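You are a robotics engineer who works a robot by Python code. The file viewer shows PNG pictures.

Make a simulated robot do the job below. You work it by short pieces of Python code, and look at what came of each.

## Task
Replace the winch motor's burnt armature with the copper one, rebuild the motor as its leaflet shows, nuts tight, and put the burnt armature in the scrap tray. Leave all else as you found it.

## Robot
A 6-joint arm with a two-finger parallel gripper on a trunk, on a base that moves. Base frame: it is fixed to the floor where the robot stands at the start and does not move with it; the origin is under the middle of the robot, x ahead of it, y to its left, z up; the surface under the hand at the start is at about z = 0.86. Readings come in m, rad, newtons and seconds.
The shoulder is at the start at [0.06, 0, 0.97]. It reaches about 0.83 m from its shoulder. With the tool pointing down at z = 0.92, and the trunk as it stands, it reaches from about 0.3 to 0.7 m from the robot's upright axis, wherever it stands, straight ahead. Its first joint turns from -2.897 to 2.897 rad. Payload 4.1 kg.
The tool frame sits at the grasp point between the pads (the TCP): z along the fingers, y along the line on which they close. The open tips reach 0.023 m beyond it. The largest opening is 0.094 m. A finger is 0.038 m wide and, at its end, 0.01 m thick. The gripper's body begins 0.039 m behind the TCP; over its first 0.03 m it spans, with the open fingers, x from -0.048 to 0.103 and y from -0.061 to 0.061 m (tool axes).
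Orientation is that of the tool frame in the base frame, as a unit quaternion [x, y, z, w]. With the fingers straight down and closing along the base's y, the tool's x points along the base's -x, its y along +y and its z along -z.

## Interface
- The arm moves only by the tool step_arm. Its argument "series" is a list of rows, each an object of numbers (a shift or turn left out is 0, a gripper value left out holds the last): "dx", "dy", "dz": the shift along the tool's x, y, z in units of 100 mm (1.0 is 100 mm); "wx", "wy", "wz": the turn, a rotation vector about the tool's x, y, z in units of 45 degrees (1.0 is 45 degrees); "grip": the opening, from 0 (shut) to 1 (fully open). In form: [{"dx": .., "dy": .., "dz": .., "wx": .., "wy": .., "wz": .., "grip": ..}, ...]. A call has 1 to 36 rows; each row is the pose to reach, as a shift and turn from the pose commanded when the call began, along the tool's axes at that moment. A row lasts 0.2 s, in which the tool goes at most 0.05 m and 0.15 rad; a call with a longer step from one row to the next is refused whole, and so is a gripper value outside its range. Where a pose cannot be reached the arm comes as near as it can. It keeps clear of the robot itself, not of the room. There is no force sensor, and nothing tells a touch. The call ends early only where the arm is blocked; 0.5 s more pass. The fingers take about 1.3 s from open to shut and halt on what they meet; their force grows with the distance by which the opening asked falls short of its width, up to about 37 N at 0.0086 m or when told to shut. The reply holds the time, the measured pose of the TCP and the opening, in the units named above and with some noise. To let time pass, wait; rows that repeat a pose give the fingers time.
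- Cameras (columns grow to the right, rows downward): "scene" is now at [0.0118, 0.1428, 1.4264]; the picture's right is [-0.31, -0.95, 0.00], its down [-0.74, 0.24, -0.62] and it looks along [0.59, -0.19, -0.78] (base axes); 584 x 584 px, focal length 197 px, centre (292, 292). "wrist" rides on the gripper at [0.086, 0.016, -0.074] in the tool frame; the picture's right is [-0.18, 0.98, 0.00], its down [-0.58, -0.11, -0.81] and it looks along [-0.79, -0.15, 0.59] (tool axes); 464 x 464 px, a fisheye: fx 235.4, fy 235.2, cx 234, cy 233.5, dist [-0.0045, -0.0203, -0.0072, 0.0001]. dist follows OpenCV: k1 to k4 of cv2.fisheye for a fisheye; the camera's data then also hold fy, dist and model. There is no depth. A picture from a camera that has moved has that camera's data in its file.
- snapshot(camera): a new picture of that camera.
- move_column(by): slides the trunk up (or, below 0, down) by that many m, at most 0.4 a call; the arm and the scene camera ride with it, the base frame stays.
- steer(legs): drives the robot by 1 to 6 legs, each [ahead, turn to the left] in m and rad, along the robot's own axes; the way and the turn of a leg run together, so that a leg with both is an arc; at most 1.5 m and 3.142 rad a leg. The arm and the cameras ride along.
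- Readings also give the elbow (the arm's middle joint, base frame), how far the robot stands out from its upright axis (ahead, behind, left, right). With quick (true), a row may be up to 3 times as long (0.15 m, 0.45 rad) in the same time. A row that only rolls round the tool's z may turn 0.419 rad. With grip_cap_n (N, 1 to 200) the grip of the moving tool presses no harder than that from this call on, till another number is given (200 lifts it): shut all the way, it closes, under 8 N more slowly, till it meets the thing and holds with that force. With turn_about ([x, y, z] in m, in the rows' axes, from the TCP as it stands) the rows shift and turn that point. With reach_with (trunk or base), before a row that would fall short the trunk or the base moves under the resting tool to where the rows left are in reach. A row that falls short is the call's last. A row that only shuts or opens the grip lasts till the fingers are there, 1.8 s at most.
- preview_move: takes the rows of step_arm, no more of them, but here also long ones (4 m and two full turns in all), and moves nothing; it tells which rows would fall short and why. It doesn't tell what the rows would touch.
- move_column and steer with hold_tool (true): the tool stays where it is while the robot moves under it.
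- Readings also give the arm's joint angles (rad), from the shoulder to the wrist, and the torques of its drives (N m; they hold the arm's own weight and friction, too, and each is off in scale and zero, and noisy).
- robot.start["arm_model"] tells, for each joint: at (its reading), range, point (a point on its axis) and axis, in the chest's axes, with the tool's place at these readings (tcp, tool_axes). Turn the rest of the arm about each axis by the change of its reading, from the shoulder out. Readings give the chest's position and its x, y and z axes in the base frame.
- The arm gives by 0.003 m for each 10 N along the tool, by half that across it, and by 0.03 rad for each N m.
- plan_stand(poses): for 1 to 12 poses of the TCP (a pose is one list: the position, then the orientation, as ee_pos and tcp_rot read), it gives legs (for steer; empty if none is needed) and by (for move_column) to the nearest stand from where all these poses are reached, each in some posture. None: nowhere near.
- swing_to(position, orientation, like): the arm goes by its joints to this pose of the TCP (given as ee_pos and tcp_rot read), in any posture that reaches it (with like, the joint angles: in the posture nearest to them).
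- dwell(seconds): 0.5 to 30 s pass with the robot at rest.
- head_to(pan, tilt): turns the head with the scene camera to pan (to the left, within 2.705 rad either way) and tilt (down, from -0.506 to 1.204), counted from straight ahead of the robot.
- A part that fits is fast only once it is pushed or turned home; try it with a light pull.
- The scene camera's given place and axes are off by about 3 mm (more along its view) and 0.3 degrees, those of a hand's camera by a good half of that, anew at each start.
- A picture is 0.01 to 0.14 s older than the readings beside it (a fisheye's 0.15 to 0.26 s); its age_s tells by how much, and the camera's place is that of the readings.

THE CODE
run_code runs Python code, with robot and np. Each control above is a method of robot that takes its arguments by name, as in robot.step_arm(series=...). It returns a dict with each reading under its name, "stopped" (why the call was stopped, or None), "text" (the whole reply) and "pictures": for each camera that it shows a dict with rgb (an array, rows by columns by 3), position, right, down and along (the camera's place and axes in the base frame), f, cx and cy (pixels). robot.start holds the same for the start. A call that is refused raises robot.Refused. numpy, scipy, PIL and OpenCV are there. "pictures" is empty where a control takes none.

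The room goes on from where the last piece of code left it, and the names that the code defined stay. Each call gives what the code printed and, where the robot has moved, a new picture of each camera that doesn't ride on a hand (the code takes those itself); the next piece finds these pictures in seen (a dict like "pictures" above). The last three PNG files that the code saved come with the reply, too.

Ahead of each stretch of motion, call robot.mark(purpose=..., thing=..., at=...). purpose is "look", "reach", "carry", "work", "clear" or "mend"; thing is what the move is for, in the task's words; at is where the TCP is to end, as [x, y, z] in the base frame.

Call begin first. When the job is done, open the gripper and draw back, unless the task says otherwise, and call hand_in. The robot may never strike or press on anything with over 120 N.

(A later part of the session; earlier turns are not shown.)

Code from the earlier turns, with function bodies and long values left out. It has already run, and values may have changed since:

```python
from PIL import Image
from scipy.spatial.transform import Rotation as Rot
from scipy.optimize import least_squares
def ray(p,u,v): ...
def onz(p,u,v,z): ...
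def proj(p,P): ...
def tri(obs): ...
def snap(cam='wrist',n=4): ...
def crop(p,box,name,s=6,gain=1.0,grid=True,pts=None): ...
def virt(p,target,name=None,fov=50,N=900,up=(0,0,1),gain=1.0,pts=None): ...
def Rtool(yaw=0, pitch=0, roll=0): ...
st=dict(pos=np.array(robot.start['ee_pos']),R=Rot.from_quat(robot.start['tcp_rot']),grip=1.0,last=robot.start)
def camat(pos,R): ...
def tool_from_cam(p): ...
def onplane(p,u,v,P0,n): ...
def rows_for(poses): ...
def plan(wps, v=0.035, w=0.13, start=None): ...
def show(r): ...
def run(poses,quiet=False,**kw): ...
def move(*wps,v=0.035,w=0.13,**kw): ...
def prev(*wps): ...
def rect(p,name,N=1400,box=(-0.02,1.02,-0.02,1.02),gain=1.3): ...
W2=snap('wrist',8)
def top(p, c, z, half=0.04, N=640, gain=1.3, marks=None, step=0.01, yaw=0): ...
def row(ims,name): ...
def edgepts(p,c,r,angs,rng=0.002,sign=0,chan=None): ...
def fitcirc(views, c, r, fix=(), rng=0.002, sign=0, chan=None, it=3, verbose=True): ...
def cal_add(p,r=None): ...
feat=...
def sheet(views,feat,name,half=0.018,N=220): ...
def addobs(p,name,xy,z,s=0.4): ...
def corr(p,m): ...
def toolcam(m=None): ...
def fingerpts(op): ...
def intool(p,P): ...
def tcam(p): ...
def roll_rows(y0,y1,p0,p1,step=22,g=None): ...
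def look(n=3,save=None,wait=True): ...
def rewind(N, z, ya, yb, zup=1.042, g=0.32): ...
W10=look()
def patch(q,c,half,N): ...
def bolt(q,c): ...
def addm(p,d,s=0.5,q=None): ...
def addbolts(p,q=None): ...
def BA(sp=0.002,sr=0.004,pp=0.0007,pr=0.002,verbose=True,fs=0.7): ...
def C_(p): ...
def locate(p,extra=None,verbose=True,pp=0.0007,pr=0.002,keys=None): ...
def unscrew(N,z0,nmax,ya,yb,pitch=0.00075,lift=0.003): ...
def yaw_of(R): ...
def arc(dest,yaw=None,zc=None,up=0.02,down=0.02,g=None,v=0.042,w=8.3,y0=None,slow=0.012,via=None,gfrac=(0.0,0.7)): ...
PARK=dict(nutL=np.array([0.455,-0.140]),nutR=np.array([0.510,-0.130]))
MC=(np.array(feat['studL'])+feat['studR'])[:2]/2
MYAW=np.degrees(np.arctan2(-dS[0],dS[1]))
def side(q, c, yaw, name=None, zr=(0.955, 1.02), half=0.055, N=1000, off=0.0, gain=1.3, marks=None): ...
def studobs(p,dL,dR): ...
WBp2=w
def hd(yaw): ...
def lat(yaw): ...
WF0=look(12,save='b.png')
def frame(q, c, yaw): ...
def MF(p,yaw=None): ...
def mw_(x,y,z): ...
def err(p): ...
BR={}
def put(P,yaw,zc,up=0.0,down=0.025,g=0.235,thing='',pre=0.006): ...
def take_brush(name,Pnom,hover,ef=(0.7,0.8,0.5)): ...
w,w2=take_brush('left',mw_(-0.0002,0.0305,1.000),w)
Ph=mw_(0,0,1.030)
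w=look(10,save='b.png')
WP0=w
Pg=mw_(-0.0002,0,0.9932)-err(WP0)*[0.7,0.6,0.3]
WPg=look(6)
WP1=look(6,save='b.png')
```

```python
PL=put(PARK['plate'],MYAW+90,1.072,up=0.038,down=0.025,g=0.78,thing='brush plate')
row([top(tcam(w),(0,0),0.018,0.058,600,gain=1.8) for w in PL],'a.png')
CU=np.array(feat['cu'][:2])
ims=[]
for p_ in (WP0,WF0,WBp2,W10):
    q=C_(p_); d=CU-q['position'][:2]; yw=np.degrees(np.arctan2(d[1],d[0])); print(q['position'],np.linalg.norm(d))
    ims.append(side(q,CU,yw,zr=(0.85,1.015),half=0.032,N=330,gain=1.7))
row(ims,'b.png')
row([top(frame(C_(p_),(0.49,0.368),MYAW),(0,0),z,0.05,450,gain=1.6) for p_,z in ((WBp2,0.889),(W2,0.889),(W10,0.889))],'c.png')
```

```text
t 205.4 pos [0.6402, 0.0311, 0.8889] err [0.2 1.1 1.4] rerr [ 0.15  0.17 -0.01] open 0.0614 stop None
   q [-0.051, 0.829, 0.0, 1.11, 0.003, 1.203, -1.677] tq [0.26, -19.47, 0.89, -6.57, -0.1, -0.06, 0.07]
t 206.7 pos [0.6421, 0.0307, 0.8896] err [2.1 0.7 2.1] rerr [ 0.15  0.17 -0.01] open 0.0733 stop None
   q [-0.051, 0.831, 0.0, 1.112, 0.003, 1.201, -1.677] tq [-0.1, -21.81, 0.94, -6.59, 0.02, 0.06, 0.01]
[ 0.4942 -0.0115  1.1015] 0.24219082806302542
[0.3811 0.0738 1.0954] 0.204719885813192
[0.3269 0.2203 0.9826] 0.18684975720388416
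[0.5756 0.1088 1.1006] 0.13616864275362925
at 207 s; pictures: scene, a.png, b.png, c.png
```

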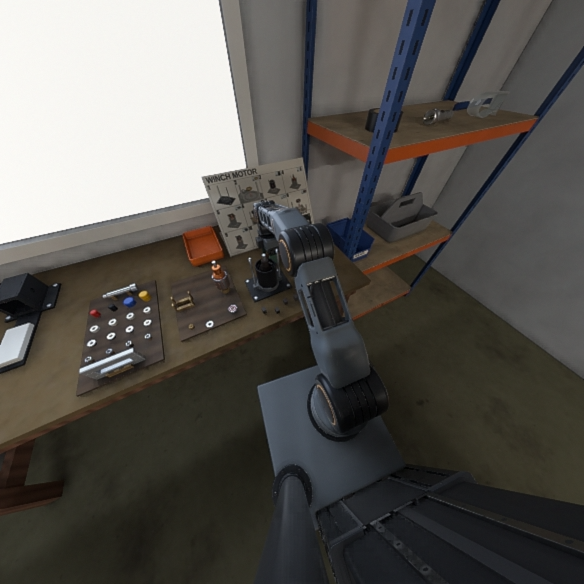

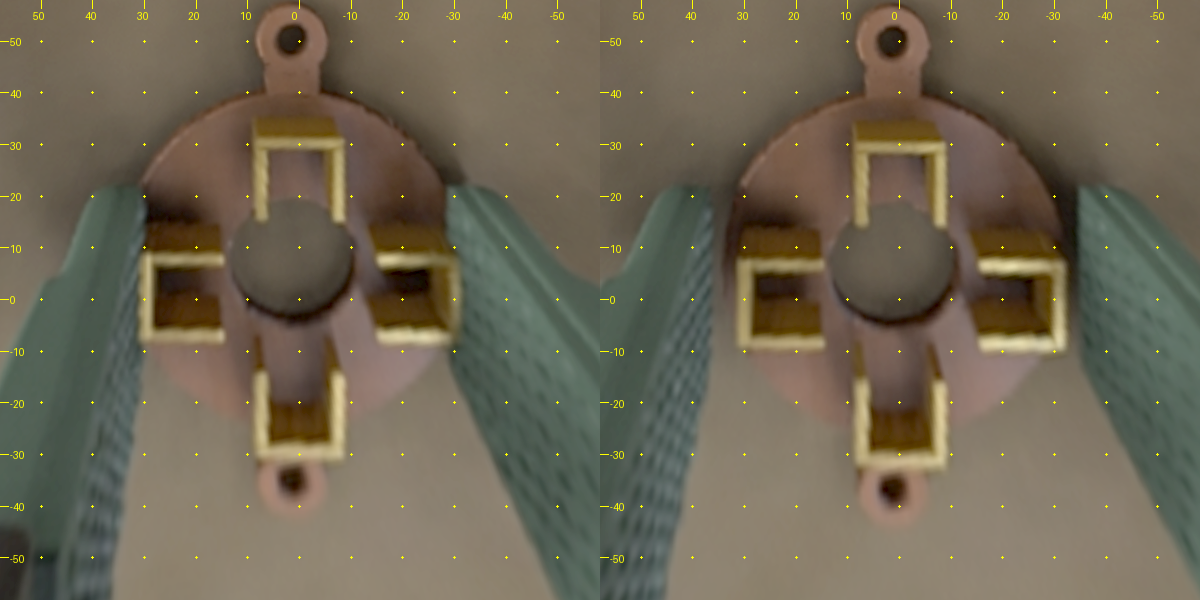

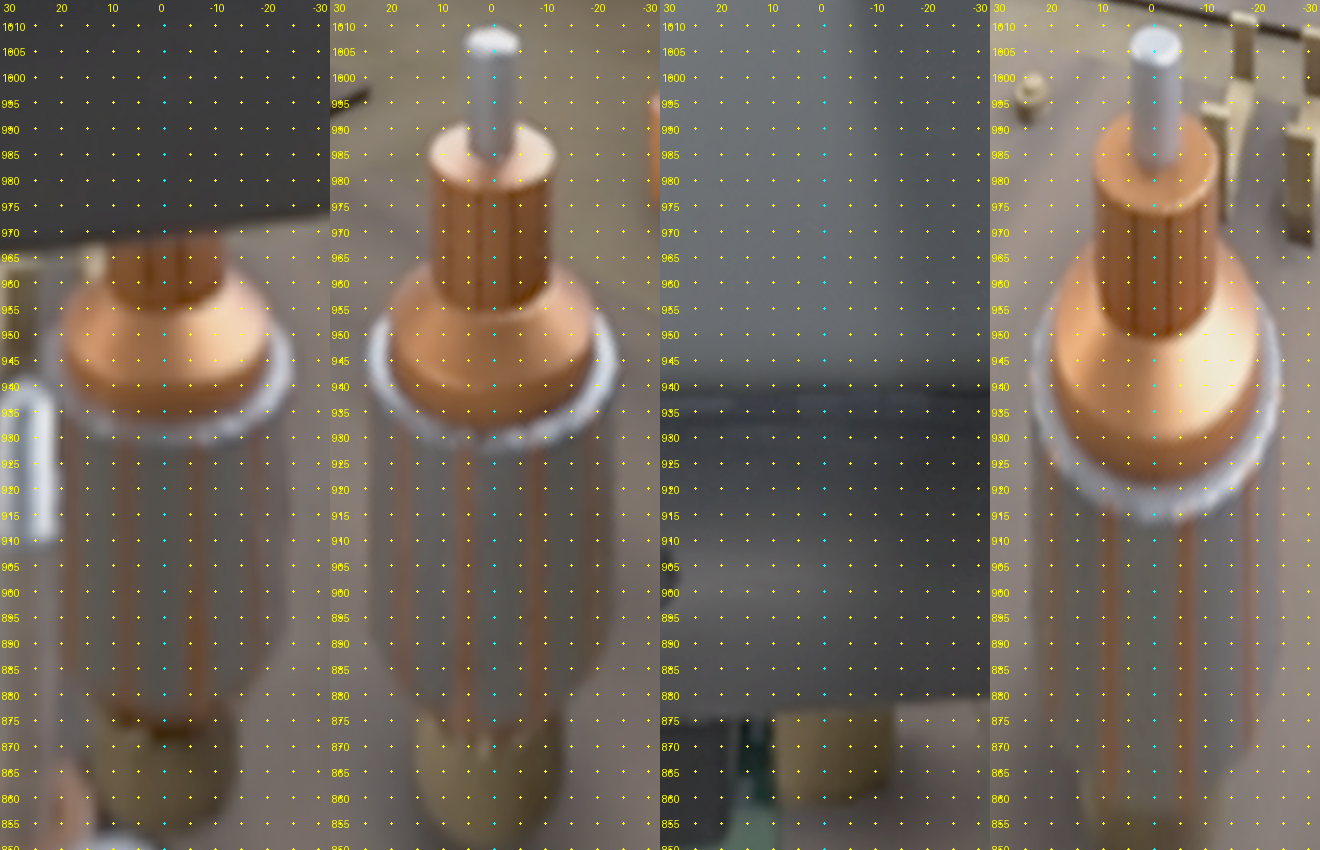

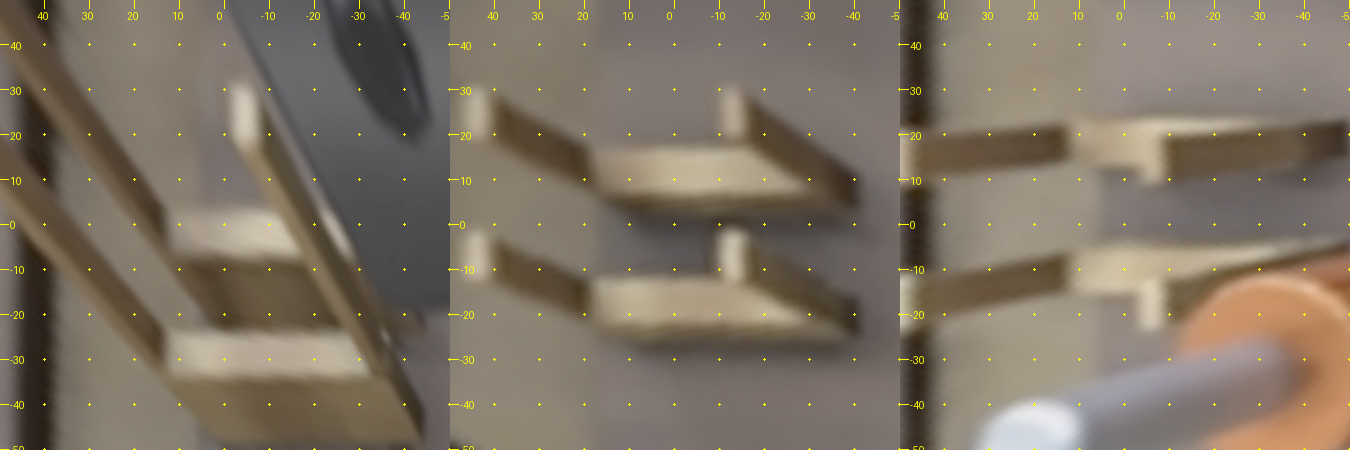

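```python
CR=np.array([0.4922,0.3701,0.903])
Rg=Rtool(MYAW,45); Pga=mw_(-0.001,0,0.995)
def rollz(R,deg): return R*Rot.from_euler('z',deg,degrees=True)
# core centre in the tool frame
core_t=Rg.inv().apply(mw_(0,0,0.9185)-Pga); print(core_t)
Rl=rollz(Rg,180); Pl=CR-Rl.apply(core_t); print(Pl,Rl.apply([0.7071,0,0.7071]))
def prevp(ps): print(robot.preview_move(series=rows_for([(p,R,None) for p,R in ps]))['text'])
for sg in (1,-1):
    up=Pga+[0,0,0.16]; hi=Pl+[0,0,0.15]
    prevp([(mw_(0,0,1.08),Rtool(MYAW,20)),(Pga,Rg),(up,Rg)]+[(up+(hi-up)*t,rollz(Rg,sg*180*t)) for t in (0.25,0.5,0.75,1)]+[(Pl,Rl)])
```

```text
[ 0.0534 -0.      0.0548]
[0.4166 0.3582 0.904 ] [0.9879 0.1553 0.    ]
every row is in reach
every row is in reach
at 207 s; pictures: scene
```

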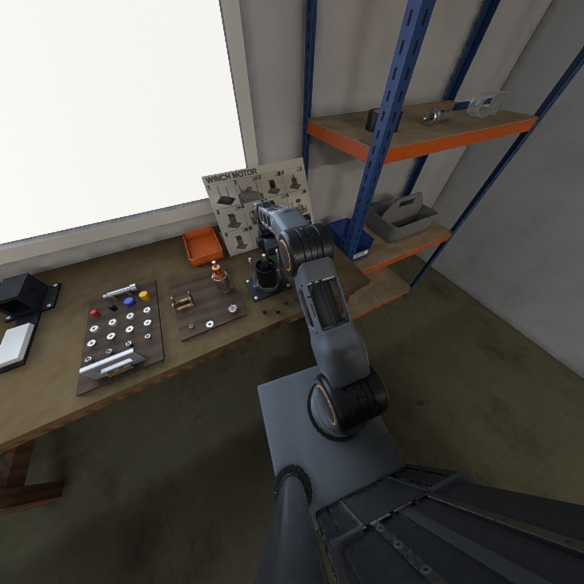

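```python
AM=robot.start['arm_model']; Q0=np.array(AM['at']); AX=np.array(AM['axis']); PT=np.array(AM['point']); RNG=np.array(AM['range'])
def fk(q,chest=None):
    chest=np.array(st['last']['chest position']) if chest is None else chest
    R=Rot.identity(); t=np.zeros(3); pts=[]
    for i in range(7):
        pts.append(R.apply(PT[i])+t+chest)
        if i==2: continue
        Ri=Rot.from_rotvec(AX[i]/np.linalg.norm(AX[i])*(q[i]-Q0[i])); ti=PT[i]-Ri.apply(PT[i])
        t=R.apply(ti)+t; R=R*Ri
    return R.apply(AM['tcp'])+t+chest,R*Rot.from_matrix(np.array(AM['tool_axes']).T),pts
def ik(P,R,q):
    idx=[0,1,3,4,5,6]
    def res(x):
        qq=np.array(q,float);qq[idx]=x;p,r,_=fk(qq); return np.r_[(p-P)*5,(r*R.inv()).as_rotvec(),1e-3*(x-np.array(q)[idx])]
    s=least_squares(res,np.array(q)[idx]); qq=np.array(q,float);qq[idx]=s.x; return qq
def jpath(ps,q=None,every=2):
    q=np.array(st['last']['joint angles']) if q is None else q
    for i,pz in enumerate(ps):
        q=ik(pz[0],pz[1],q)
        if i%every==0 or i==len(ps)-1: print(i,np.round(pz[0],3),np.round(q[[0,1,3,4,5,6]],2),'LIMIT' if ((q<RNG[:,0]-1e-3)|(q>RNG[:,1]+1e-3)).any() else '')
    return q
print(fk(st['last']['joint angles'])[0],st['last']['ee_pos'])
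q=jpath(plan([dict(p=mw_(0,0,1.08),R=Rtool(MYAW,15)),dict(p=Pga,R=Rg),dict(p=Pga+[0,0,0.16])],v=0.05,w=0.3))
for sg in (1,-1):
    print(sg); up=Pga+[0,0,0.16]; hi=Pl+[0,0,0.15]
    jpath([(up+(hi-up)*t,rollz(Rg,sg*180*t)) for t in np.linspace(0,1,9)]+[(hi+(Pl-hi)*t,Rl) for t in (0.25,0.5,0.75,1)],q)
```

```text
[0.641  0.0296 0.8884] [0.6421, 0.0307, 0.8896]
0 [0.616 0.038 0.92 ] [-0.06  0.68  1.27  0.04  1.15 -1.42] 
2 [0.569 0.053 0.984] [-0.08  0.42  1.5   0.07  1.09 -0.89] 
4 [0.521 0.068 1.048] [-0.14  0.18  1.65  0.04  1.09 -0.3 ] 
6 [0.497 0.076 1.038] [-0.18 -0.02  1.98 -0.02  0.66  0.03] 
8 [0.496 0.076 1.035] [-0.18 -0.11  2.16 -0.06  0.3   0.07] 
10 [0.496 0.076 1.115] [-0.18 -0.17  1.98 -0.03  0.55  0.05] 
11 [0.496 0.076 1.155] [-0.18 -0.18  1.87 -0.03  0.67  0.04] 
1
0 [0.496 0.076 1.155] [-0.18 -0.18  1.87 -0.03  0.67  0.04] 
2 [0.476 0.146 1.13 ] [-0.41 -0.17  1.94 -0.31  0.63  1.22] 
4 [0.456 0.217 1.104] [-0.63 -0.11  1.95 -0.56  0.65  2.38] 
6 [0.437 0.288 1.079] [-0.82  0.01  1.9  -0.73  0.7   3.46] LIMIT
8 [0.417 0.358 1.054] [-0.97  0.16  1.8  -0.83  0.77  4.45] LIMIT
10 [0.417 0.358 0.979] [-0.97  0.25  1.92 -1.03  0.64  4.71] LIMIT
12 [0.417 0.358 0.904] [-0.97  0.39  1.99 -1.3   0.56  5.04] LIMIT
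-1
0 [0.496 0.076 1.155] [-0.18 -0.18  1.87 -0.03  0.67  0.04] 
2 [0.476 0.146 1.13 ] [-0.41 -0.17  1.94 -0.31  0.63 -0.35] 
4 [0.456 0.217 1.104] [-0.63 -0.11  1.95 -0.56  0.65 -0.76] 
6 [0.437 0.288 1.079] [-0.82  0.01  1.9  -0.73  0.7  -1.25] 
8 [0.417 0.358 1.054] [-0.97  0.16  1.8  -0.83  0.77 -1.84] 
10 [0.417 0.358 0.979] [-0.97  0.25  1.92 -1.03  0.64 -1.58] 
12 [0.417 0.358 0.904] [-0.97  0.39  1.99 -1.3   0.56 -1.25]
at 207 s; pictures: none, as the robot has not moved
```

```python
def with_pitch(ps,p0,p1,f0=0.3,f1=1.0):
    n=len(ps); out=[]
    for i,(P,R,g) in enumerate(ps):
        f=np.clip(((i+1)/n-f0)/(f1-f0),0,1); out.append((P,R*Rot.from_euler('y',-(p0+(p1-p0)*f),degrees=True),g))
    return out
print((Rtool(20)*Rot.from_euler('y',-30,degrees=True)*Rtool(20,30).inv()).magnitude())
GY=9.9
robot.mark(purpose='reach',thing='burnt armature',at=mw_(0,0,0.995).tolist())
ps=with_pitch(arc(mw_(0.012,0,1.065),yaw=GY,zc=1.075,up=0.02,down=0.0,g=0.36,w=7.2),0,12,0.4)
r=run(ps)
w=look(10,save='b.png'); locate(w); WA0=w
top(MF(w),(0,0),0.9657,0.05,900,gain=2.2,step=0.005).save('a.png')
```

```text
0.0
t 210.2 pos [0.5085, 0.0773, 1.0649] err [-0.6 -0.6 -0.1] rerr [ 0.13 -0.33  0.15] open 0.0343 stop None
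   q [-0.171, 0.143, 0.0, 1.639, 0.003, 1.143, -0.005] tq [0.41, -12.42, 1.01, -7.26, 0.17, -0.06, 0.0]
located with 1 cost 2.3 pos [ 509.    77.3 1064.7] vis-cmd [-0.1 -0.5 -0.3] [ 0.29 -0.07  0.31]
at 211 s; pictures: scene, b.png, a.png
```

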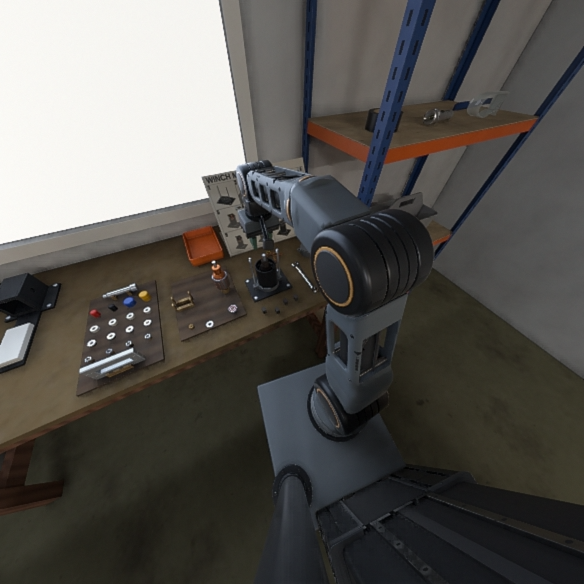

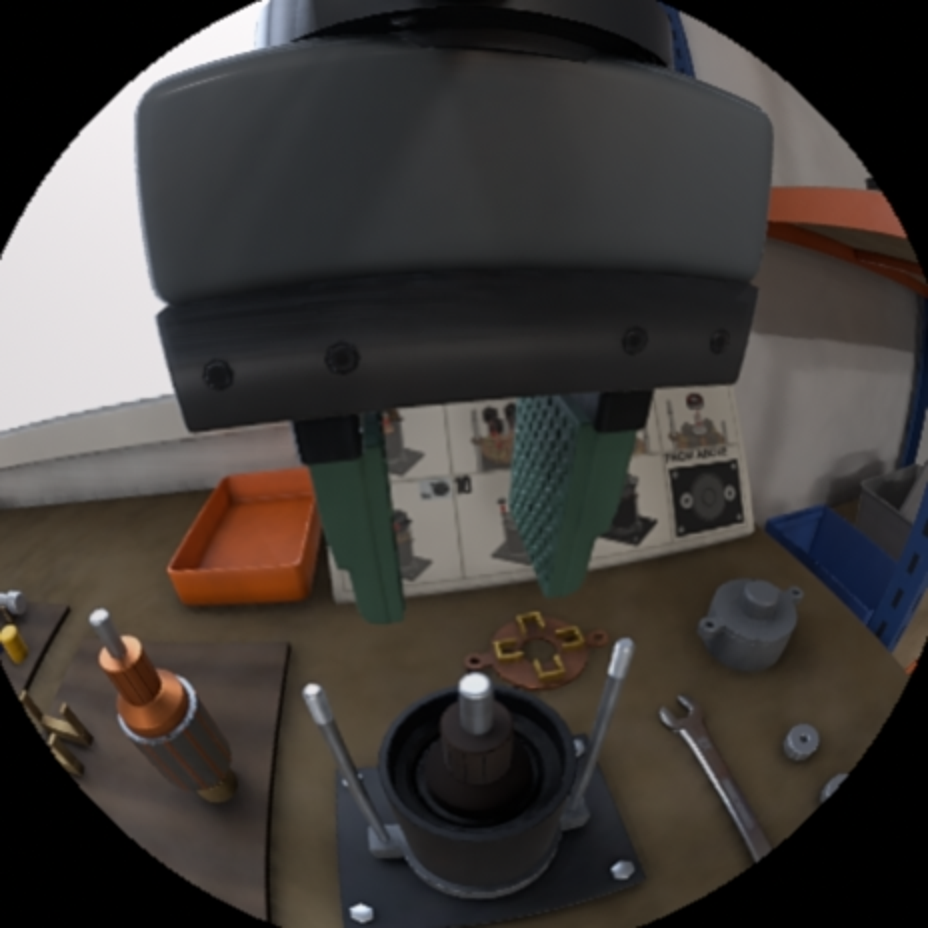

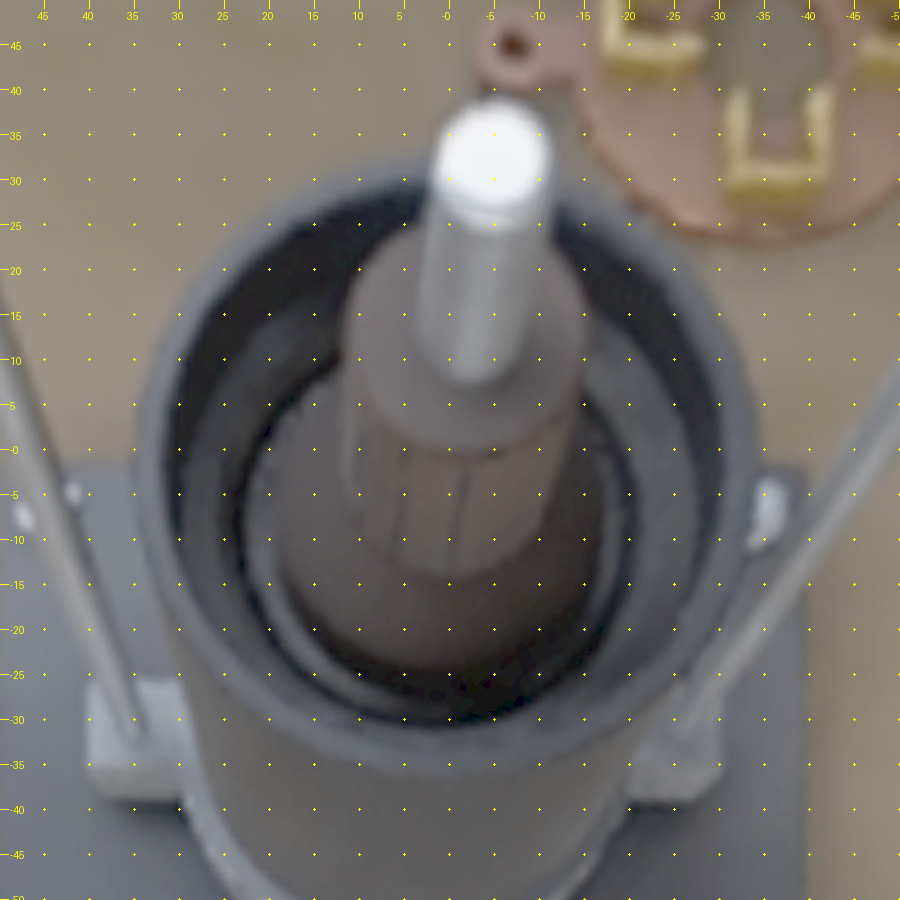

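```python
Rg=Rtool(GY,40); Pga=mw_(0,0,0.993)
r=move(dict(p=Pga+[0,0,0.03],R=Rg,w=0.1),dict(p=Pga,n=4))
w=look(8,save='b.png'); WA1=w; print(tool_from_cam(w)[0]-st['pos'])
side(C_(w),MC,GY,'a.png',zr=(0.94,1.03),gain=1.8)
```

```text
t 212.9 pos [0.4977, 0.0759, 0.9937] err [ 0.4 -0.1  0.7] rerr [-0.09  0.1  -0.29] open 0.0343 stop None
   q [-0.173, -0.023, 0.0, 2.171, -0.009, 0.3, 0.01] tq [-0.03, -9.7, 1.11, -7.09, -0.02, -0.7, 0.06]
[0.0012 0.0002 0.0006]
at 213 s; pictures: scene, b.png, a.png
```

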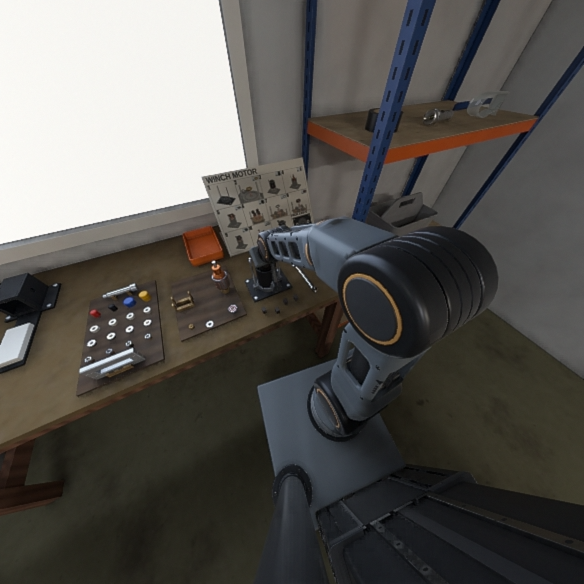

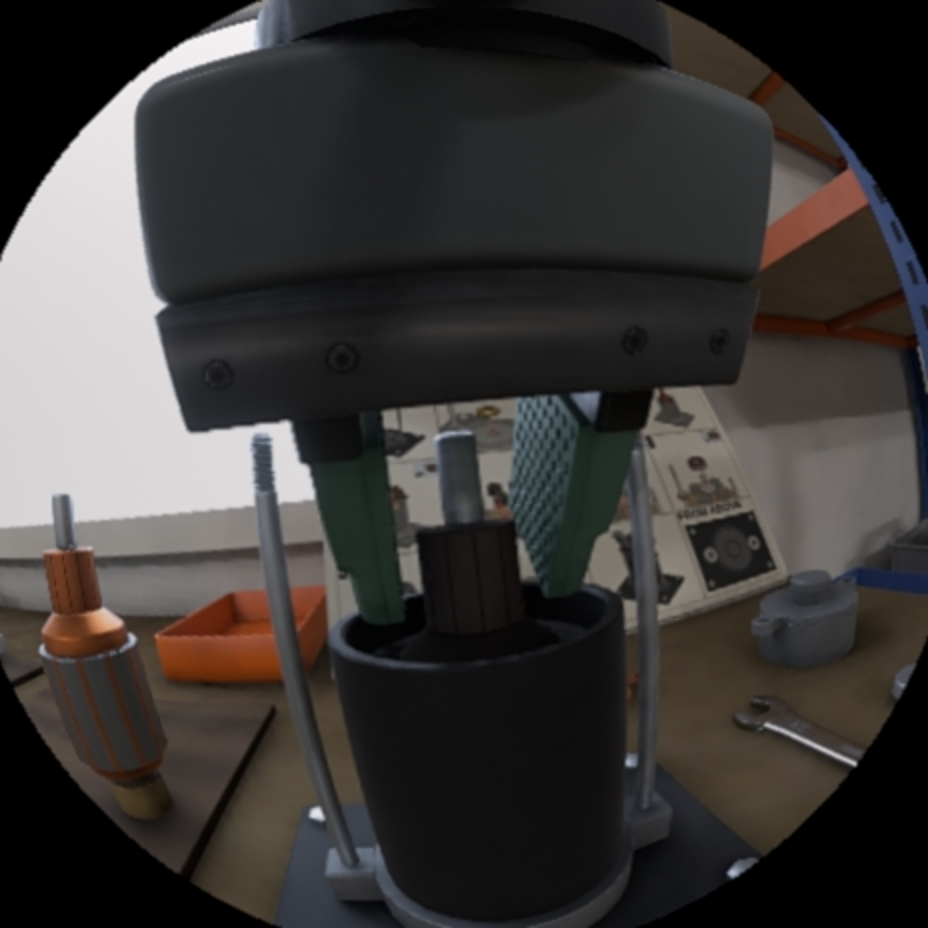

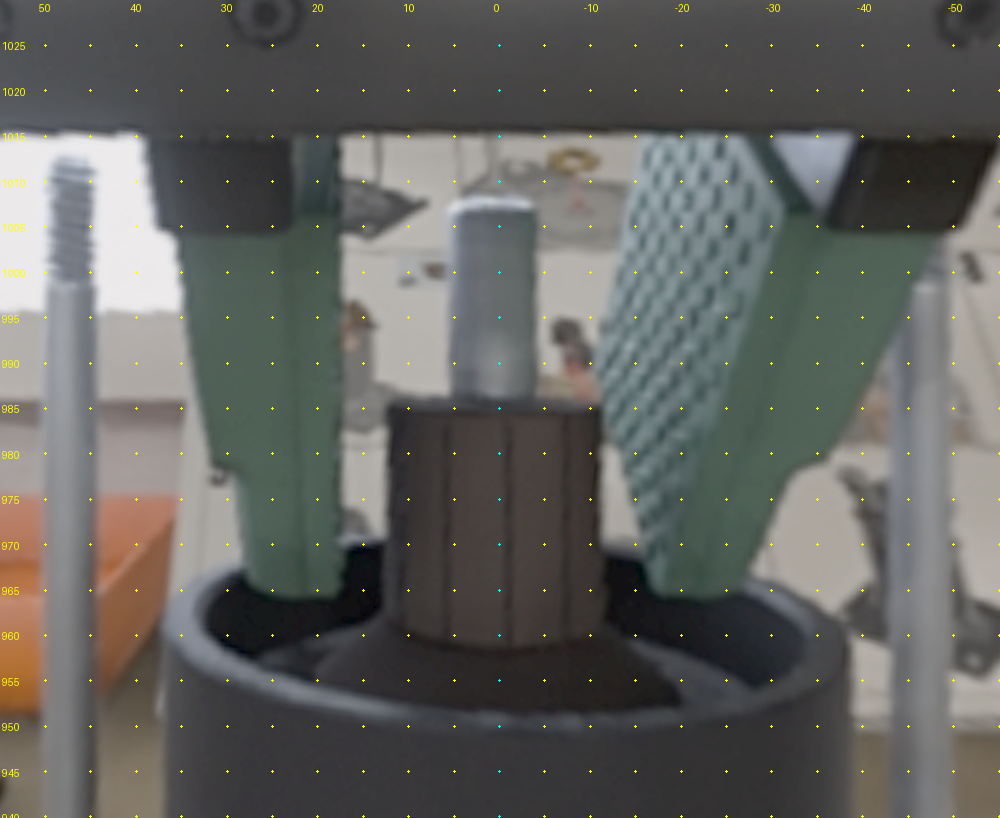

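```python
def tqavg(n=3):
    T=[robot.dwell(seconds=0.5)['joint torques'] for i in range(n)]; return np.mean(T,0)
t0=tqavg(2); print(t0)
r=move(dict(g=0.0))
robot.mark(purpose='carry',thing='burnt armature',at=Pl.tolist())
r=move(dict(p=Pga+[0,0,0.007],n=3))
r=robot.dwell(seconds=8); t1=tqavg(3); print(t1,t1-t0)
w=look(6,save='b.png'); WA2=w; show(st['last']); print(tool_from_cam(w)[0]-st['pos'])
side(C_(w),MC,GY,'a.png',zr=(0.94,1.03),gain=1.8)
```

```text
[  0.025 -10.165   0.945  -6.99    0.065  -0.64    0.03 ]
t 215.1 pos [0.4978, 0.0764, 0.9933] err [0.5 0.4 0.3] rerr [-0.03  0.22 -0.14] open 0.0236 stop None
   q [-0.173, -0.023, 0.0, 2.169, -0.009, 0.3, 0.012] tq [0.3, -10.16, 1.06, -7.18, -0.01, -0.65, 0.02]
t 216.0 pos [0.4987, 0.0759, 0.9985] err [ 1.4 -0.1 -1.5] rerr [-0.12  0.47 -0.29] open 0.0235 stop None
   q [-0.175, -0.026, 0.0, 2.157, -0.012, 0.321, 0.014] tq [0.04, -14.18, 1.07, -11.06, 0.05, -1.59, 0.03]
[  0.0667 -13.83     0.93   -10.73     0.0367  -1.6      0.0233] [ 0.0417 -3.665  -0.015  -3.74   -0.0283 -0.96   -0.0067]
t 226.1 pos [0.4984, 0.0764, 0.9996] err [ 1.1  0.4 -0.4] rerr [-0.11  0.32 -0.28] open 0.0235 stop None
   q [-0.173, -0.031, 0.0, 2.159, -0.009, 0.321, 0.01] tq [0.18, -13.86, 1.01, -10.67, 0.04, -1.63, 0.01]
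[ 0.0017  0.0006 -0.0006]
at 226 s; pictures: scene, b.png, a.png
```

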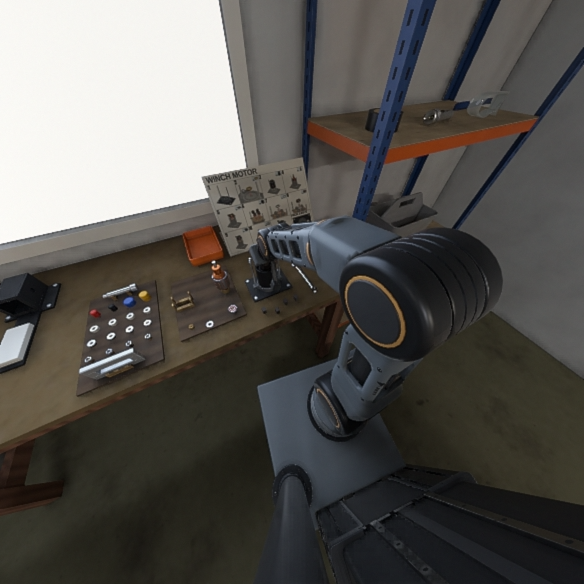

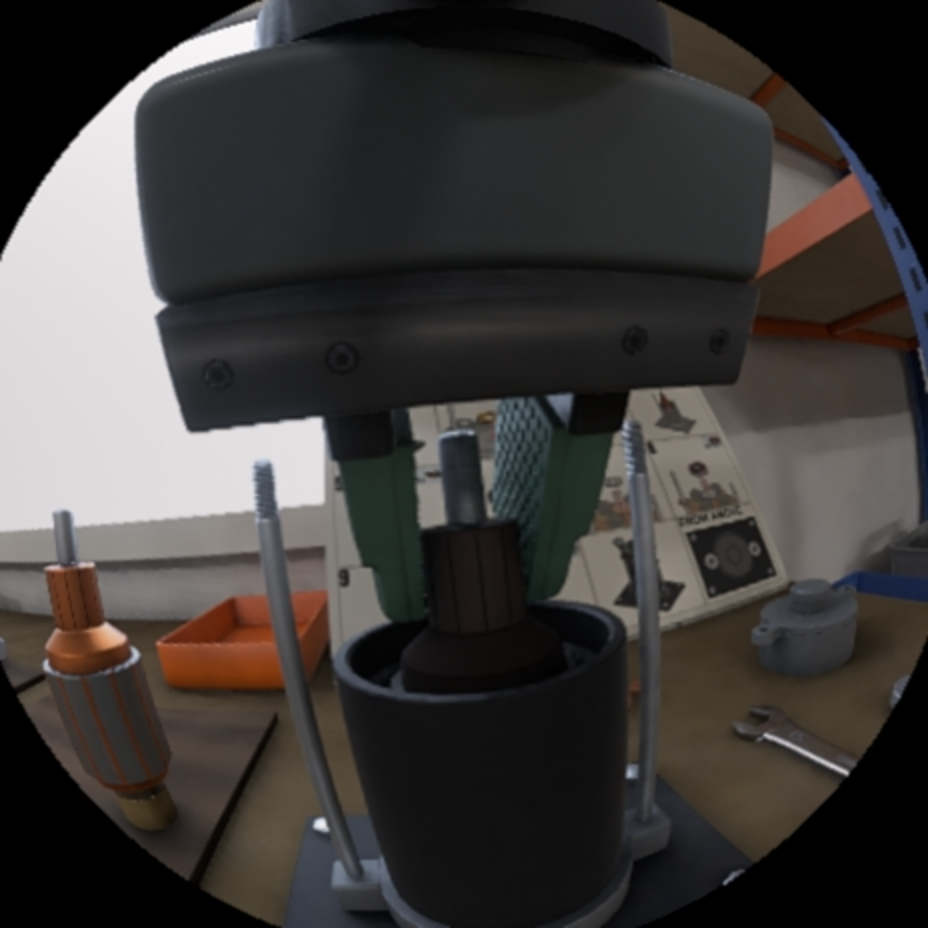

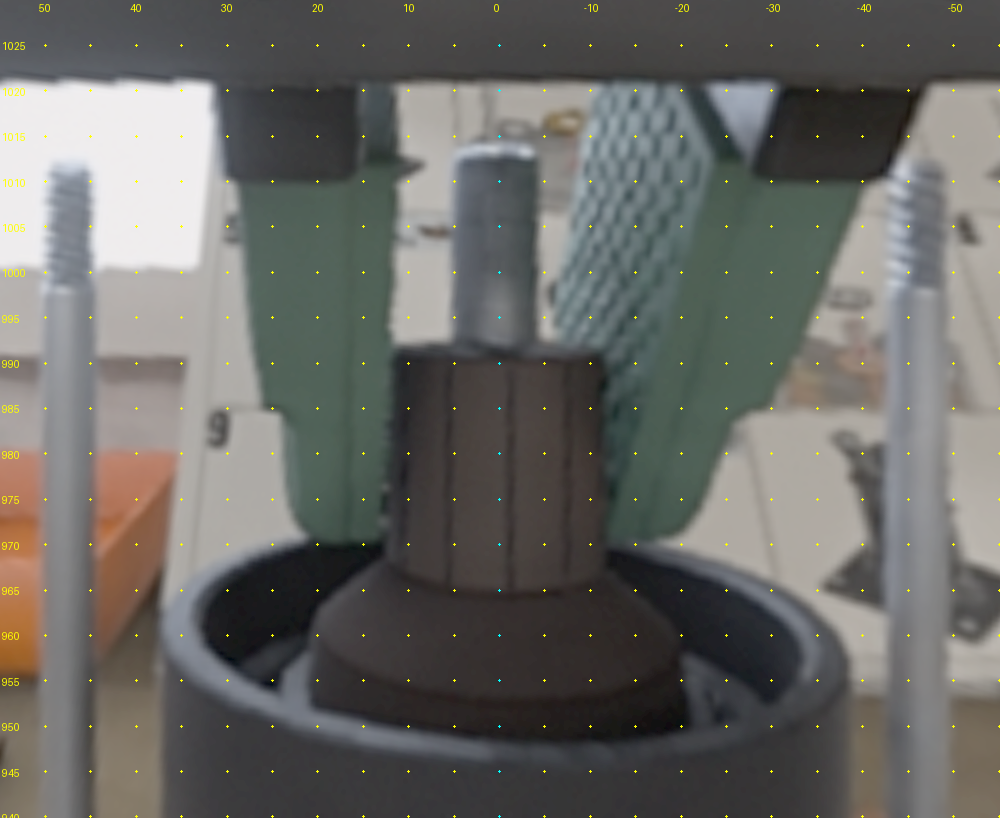

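```python
Pu=Pga-0.001*hd(GY)
r=move(dict(p=Pu+[0,0,0.04],v=0.008),dict(p=Pu+[0,0,0.125],v=0.012))
w=look(6,save='b.png'); WA3=w; t2=tqavg(2); print(t2)
S4=snap('scene',8); crop(S4,(225,205,305,305),'a.png',10,1.6)
```

```text
t 229.0 pos [0.4981, 0.077, 1.1185] err [1.8 1.2 0.5] rerr [-0.16 -0.05 -0.07] open 0.0235 stop None
   q [-0.175, -0.14, 0.0, 1.906, -0.009, 0.675, 0.007] tq [0.25, -12.4, 1.05, -11.36, 0.08, -1.63, -0.02]
[ -0.105 -12.85    1.005 -11.64    0.06   -1.595   0.025]
at 231 s; pictures: scene, b.png, a.png
```

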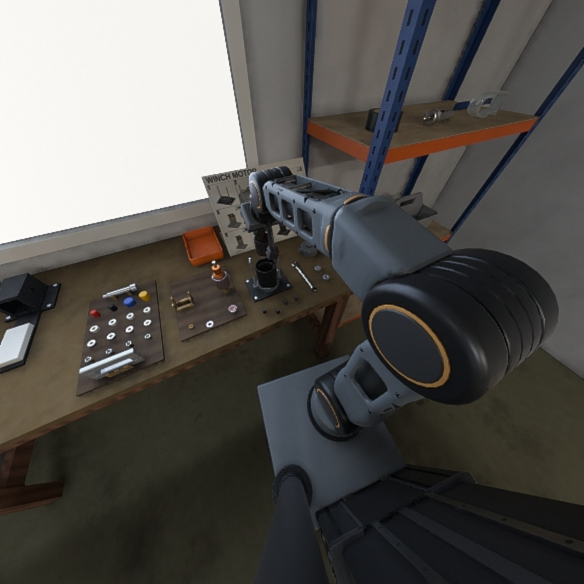

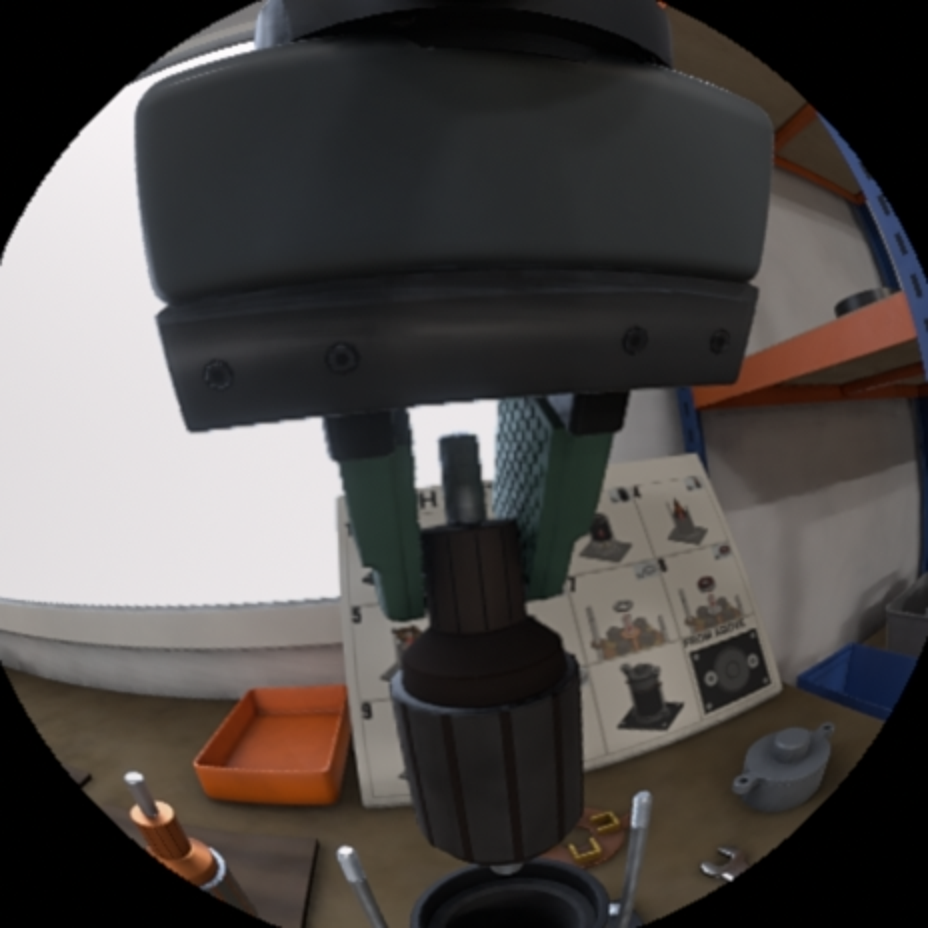

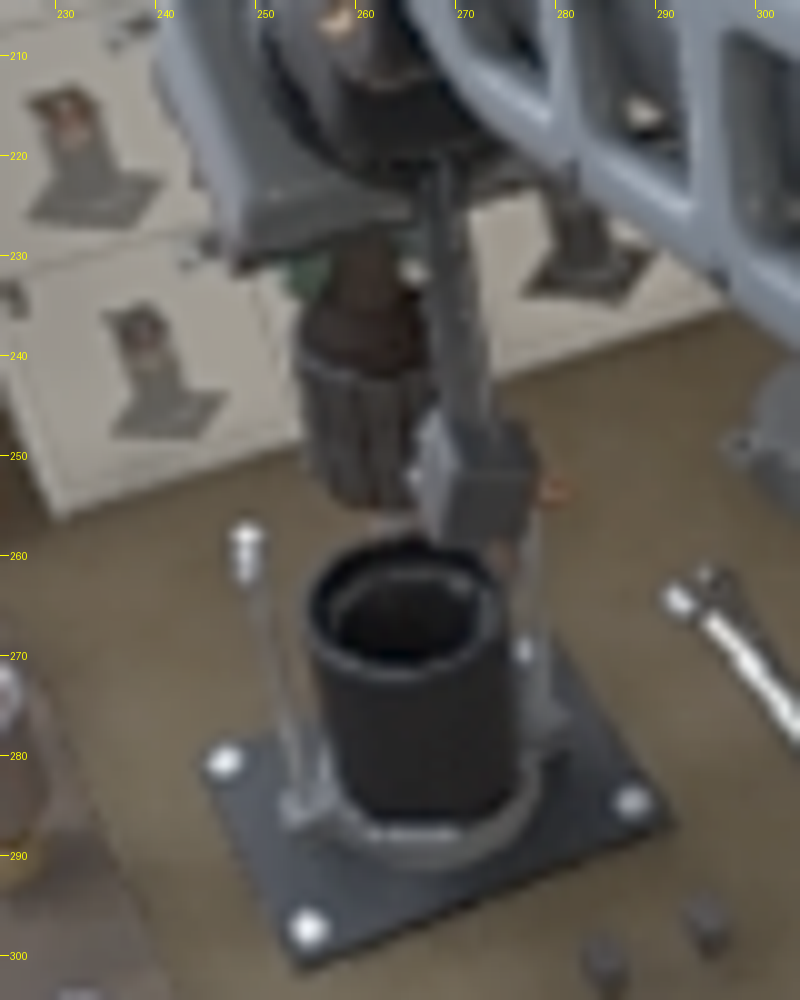

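```python
pos,R=tool_from_cam(WA3)
side(C_(WA3),pos[:2],GY,'a.png',zr=(0.96,1.14),half=0.04,N=450,gain=2.2)
def Rroll(t): return rollz(Rtool(GY+(MYAW-GY)*t,40+10*t),-180*t)
a_t=Rg.inv().apply([0,0,-1]); core_t=a_t*(0.9937-0.9185)
Rl=Rroll(1); Pl=CR-Rl.apply(core_t); print(Pl,Rl.apply(a_t))
def clear(ps):
    worst={}
    for P,R,g in ps:
        for s_,rad in [(0.03,0.014),(0.05,0.024),(0.075,0.024),(0.1,0.024),(0.115,0.012),(0.135,0.005)]:
            X_=P+R.apply(a_t*s_)
            for nm,c,rr,zt in [('cu',CU,0.006,1.007),('cucore',CU,0.024,0.96),('sL',feat['studL'][:2],0.003,1.012),('sR',feat['studR'][:2],0.003,1.012),('cradle',CR[:2],0.033,0.905),('board',X_[:2],0,0.882)]:
                dh=max(np.linalg.norm(X_[:2]-np.array(c))-rr,0); dz=max(X_[2]-zt,0); d=np.hypot(dh,dz)-rad
                worst[nm]=min(worst.get(nm,9),d)
    return {k:round(v*1000) for k,v in worst.items()}
A0=st['pos'].copy(); Hh=np.array([Pl[0],Pl[1],1.055])
from scipy.interpolate import CubicSpline
K=np.array([A0,A0+[0,0,0.03],[0.482,0.10,1.175],[0.445,0.21,1.17],[0.422,0.32,1.125],Hh]); kt=np.r_[0,np.cumsum(np.linalg.norm(np.diff(K,axis=0),axis=1))]; cs=CubicSpline(kt/kt[-1],K)
n=20; PS1=[(cs(i/n),Rroll(0.5*np.clip((i/n-0.4)/0.6,0,1)),0.0) for i in range(1,n+1)]
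PS2=[(Hh+(Pl+[0,0,0.06]-Hh)*(i/12),Rroll(0.5+0.5*i/12),0.0) for i in range(1,13)]
print(clear(PS1),clear(PS2)); q=jpath(PS1+PS2+[(Pl,Rl,0)],every=3)
```

```text
[0.4179 0.3584 0.903 ] [0.9879 0.1553 0.    ]
{'cu': 37, 'cucore': 33, 'sL': 30, 'sR': 25, 'cradle': 78, 'board': 95} {'cu': 46, 'cucore': 35, 'sL': 156, 'sR': 250, 'cradle': 34, 'board': 57}
0 [0.498 0.073 1.138] [-0.17 -0.14  1.85  0.01  0.73 -0.01] 
3 [0.479 0.107 1.178] [-0.28 -0.18  1.77 -0.09  0.86  0.14] 
6 [0.459 0.16  1.182] [-0.46 -0.17  1.75 -0.23  0.9   0.37] 
9 [0.443 0.218 1.168] [-0.64 -0.13  1.76 -0.39  0.89  0.35] 
12 [0.43  0.275 1.15 ] [-0.79 -0.05  1.74 -0.52  0.89  0.18] 
15 [0.422 0.322 1.123] [-0.9   0.04  1.72 -0.64  0.88 -0.03] 
18 [0.418 0.353 1.077] [-0.96  0.13  1.76 -0.77  0.8  -0.23] 
21 [0.418 0.358 1.04 ] [-0.97  0.17  1.83 -0.89  0.73 -0.47] 
24 [0.418 0.358 1.017] [-0.98  0.2   1.88 -0.99  0.69 -0.74] 
27 [0.418 0.358 0.994] [-0.98  0.23  1.93 -1.1   0.66 -0.99] 
30 [0.418 0.358 0.971] [-0.99  0.26  1.96 -1.23  0.64 -1.24] 
32 [0.418 0.358 0.903] [-0.99  0.4   2.02 -1.5   0.6  -1.05]
at 231 s; pictures: a.png
```

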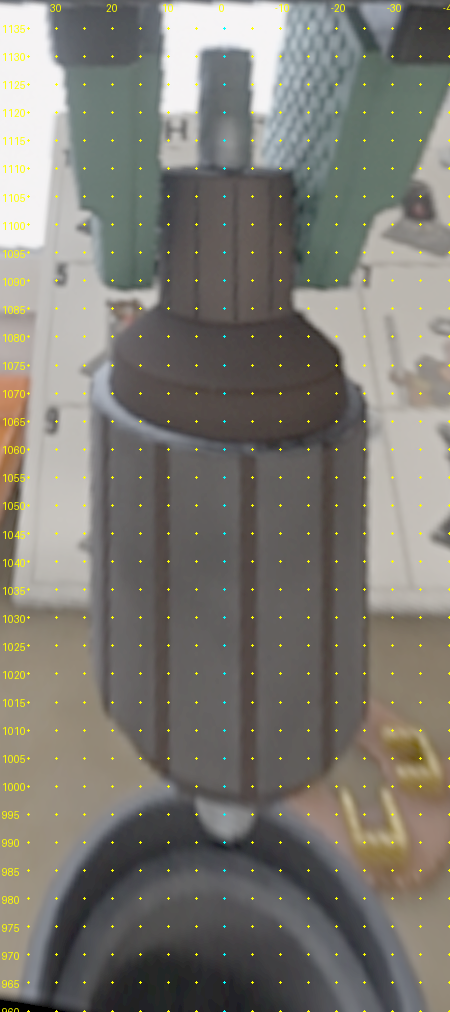

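```python
r=run(PS1)
w=look(4,save='b.png'); WA4=w
d=np.abs(w['rgb'].astype(float)-WA3['rgb']).mean(2)
row([Image.fromarray((255*(x['rgb'][20:260,150:320][::-1,::-1]/255.)**0.55).astype(np.uint8)).resize((510,720),Image.BICUBIC) for x in (WA3,WA4)],'a.png')
```

```text
t 235.8 pos [0.4192, 0.3588, 1.0536] err [ 1.3  0.4 -1.4] rerr [0.09 0.57 0.21] open 0.0235 stop None
   q [-0.958, 0.161, 0.0, 1.791, -0.806, 0.761, -0.298] tq [0.27, -17.66, 1.09, -10.86, -1.55, -0.23, -0.27]
at 236 s; pictures: scene, b.png, a.png
```

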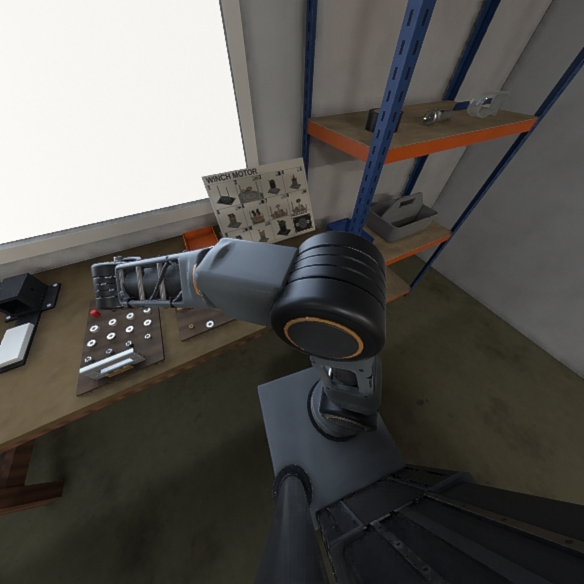

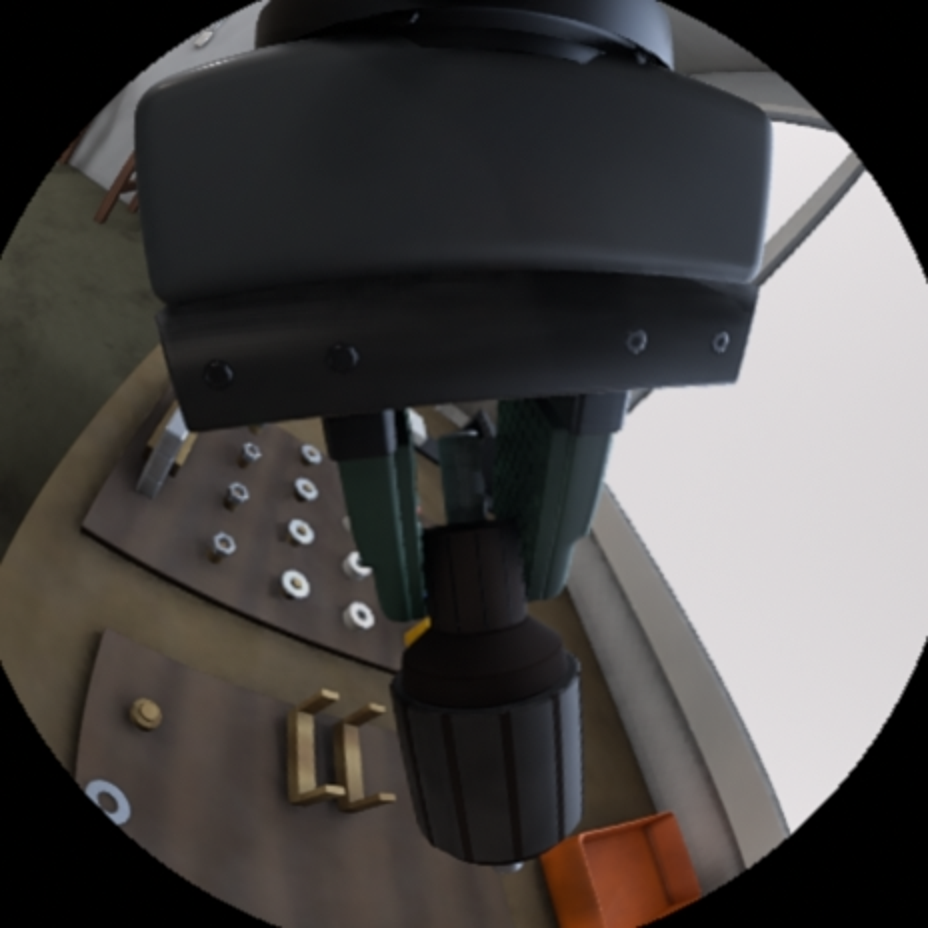

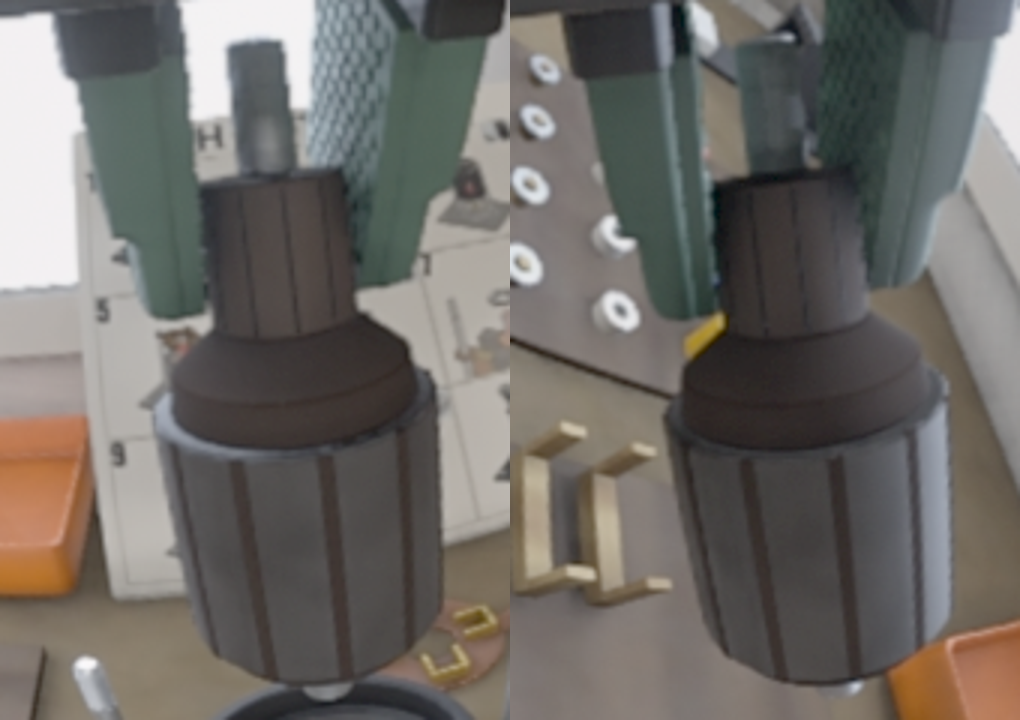

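```python
PS2=[(Hh+(Pl+[0,0,0.04]-Hh)*(i/12),Rroll(0.5+0.5*i/12),0.0) for i in range(1,13)]
print(clear(PS2))
r=run(PS2)
w=look(6,save='b.png'); WA5=w
row([Image.fromarray((255*(x['rgb'][20:260,150:320][::-1,::-1]/255.)**0.55).astype(np.uint8)).resize((510,720),Image.BICUBIC) for x in (WA3,WA5)],'a.png')
row([top(frame(C_(p_),CR,MYAW),(0,0),z,0.05,450,gain=1.6) for p_,z in ((WA4,0.879),(WA4,0.905),(WA5,0.905))],'c.png')
```

```text
{'cu': 46, 'cucore': 34, 'sL': 156, 'sR': 250, 'cradle': 14, 'board': 37}
t 239.2 pos [0.4155, 0.3584, 0.9486] err [-2.4 -0.   5.6] rerr [-0.2  -0.83  0.05] open 0.0235 stop None
   q [-0.99, 0.304, 0.0, 1.993, -1.347, 0.632, -1.237] tq [0.58, -12.39, 0.89, -6.2, -0.46, 0.15, 0.04]
at 240 s; pictures: scene, b.png, a.png, c.png
```

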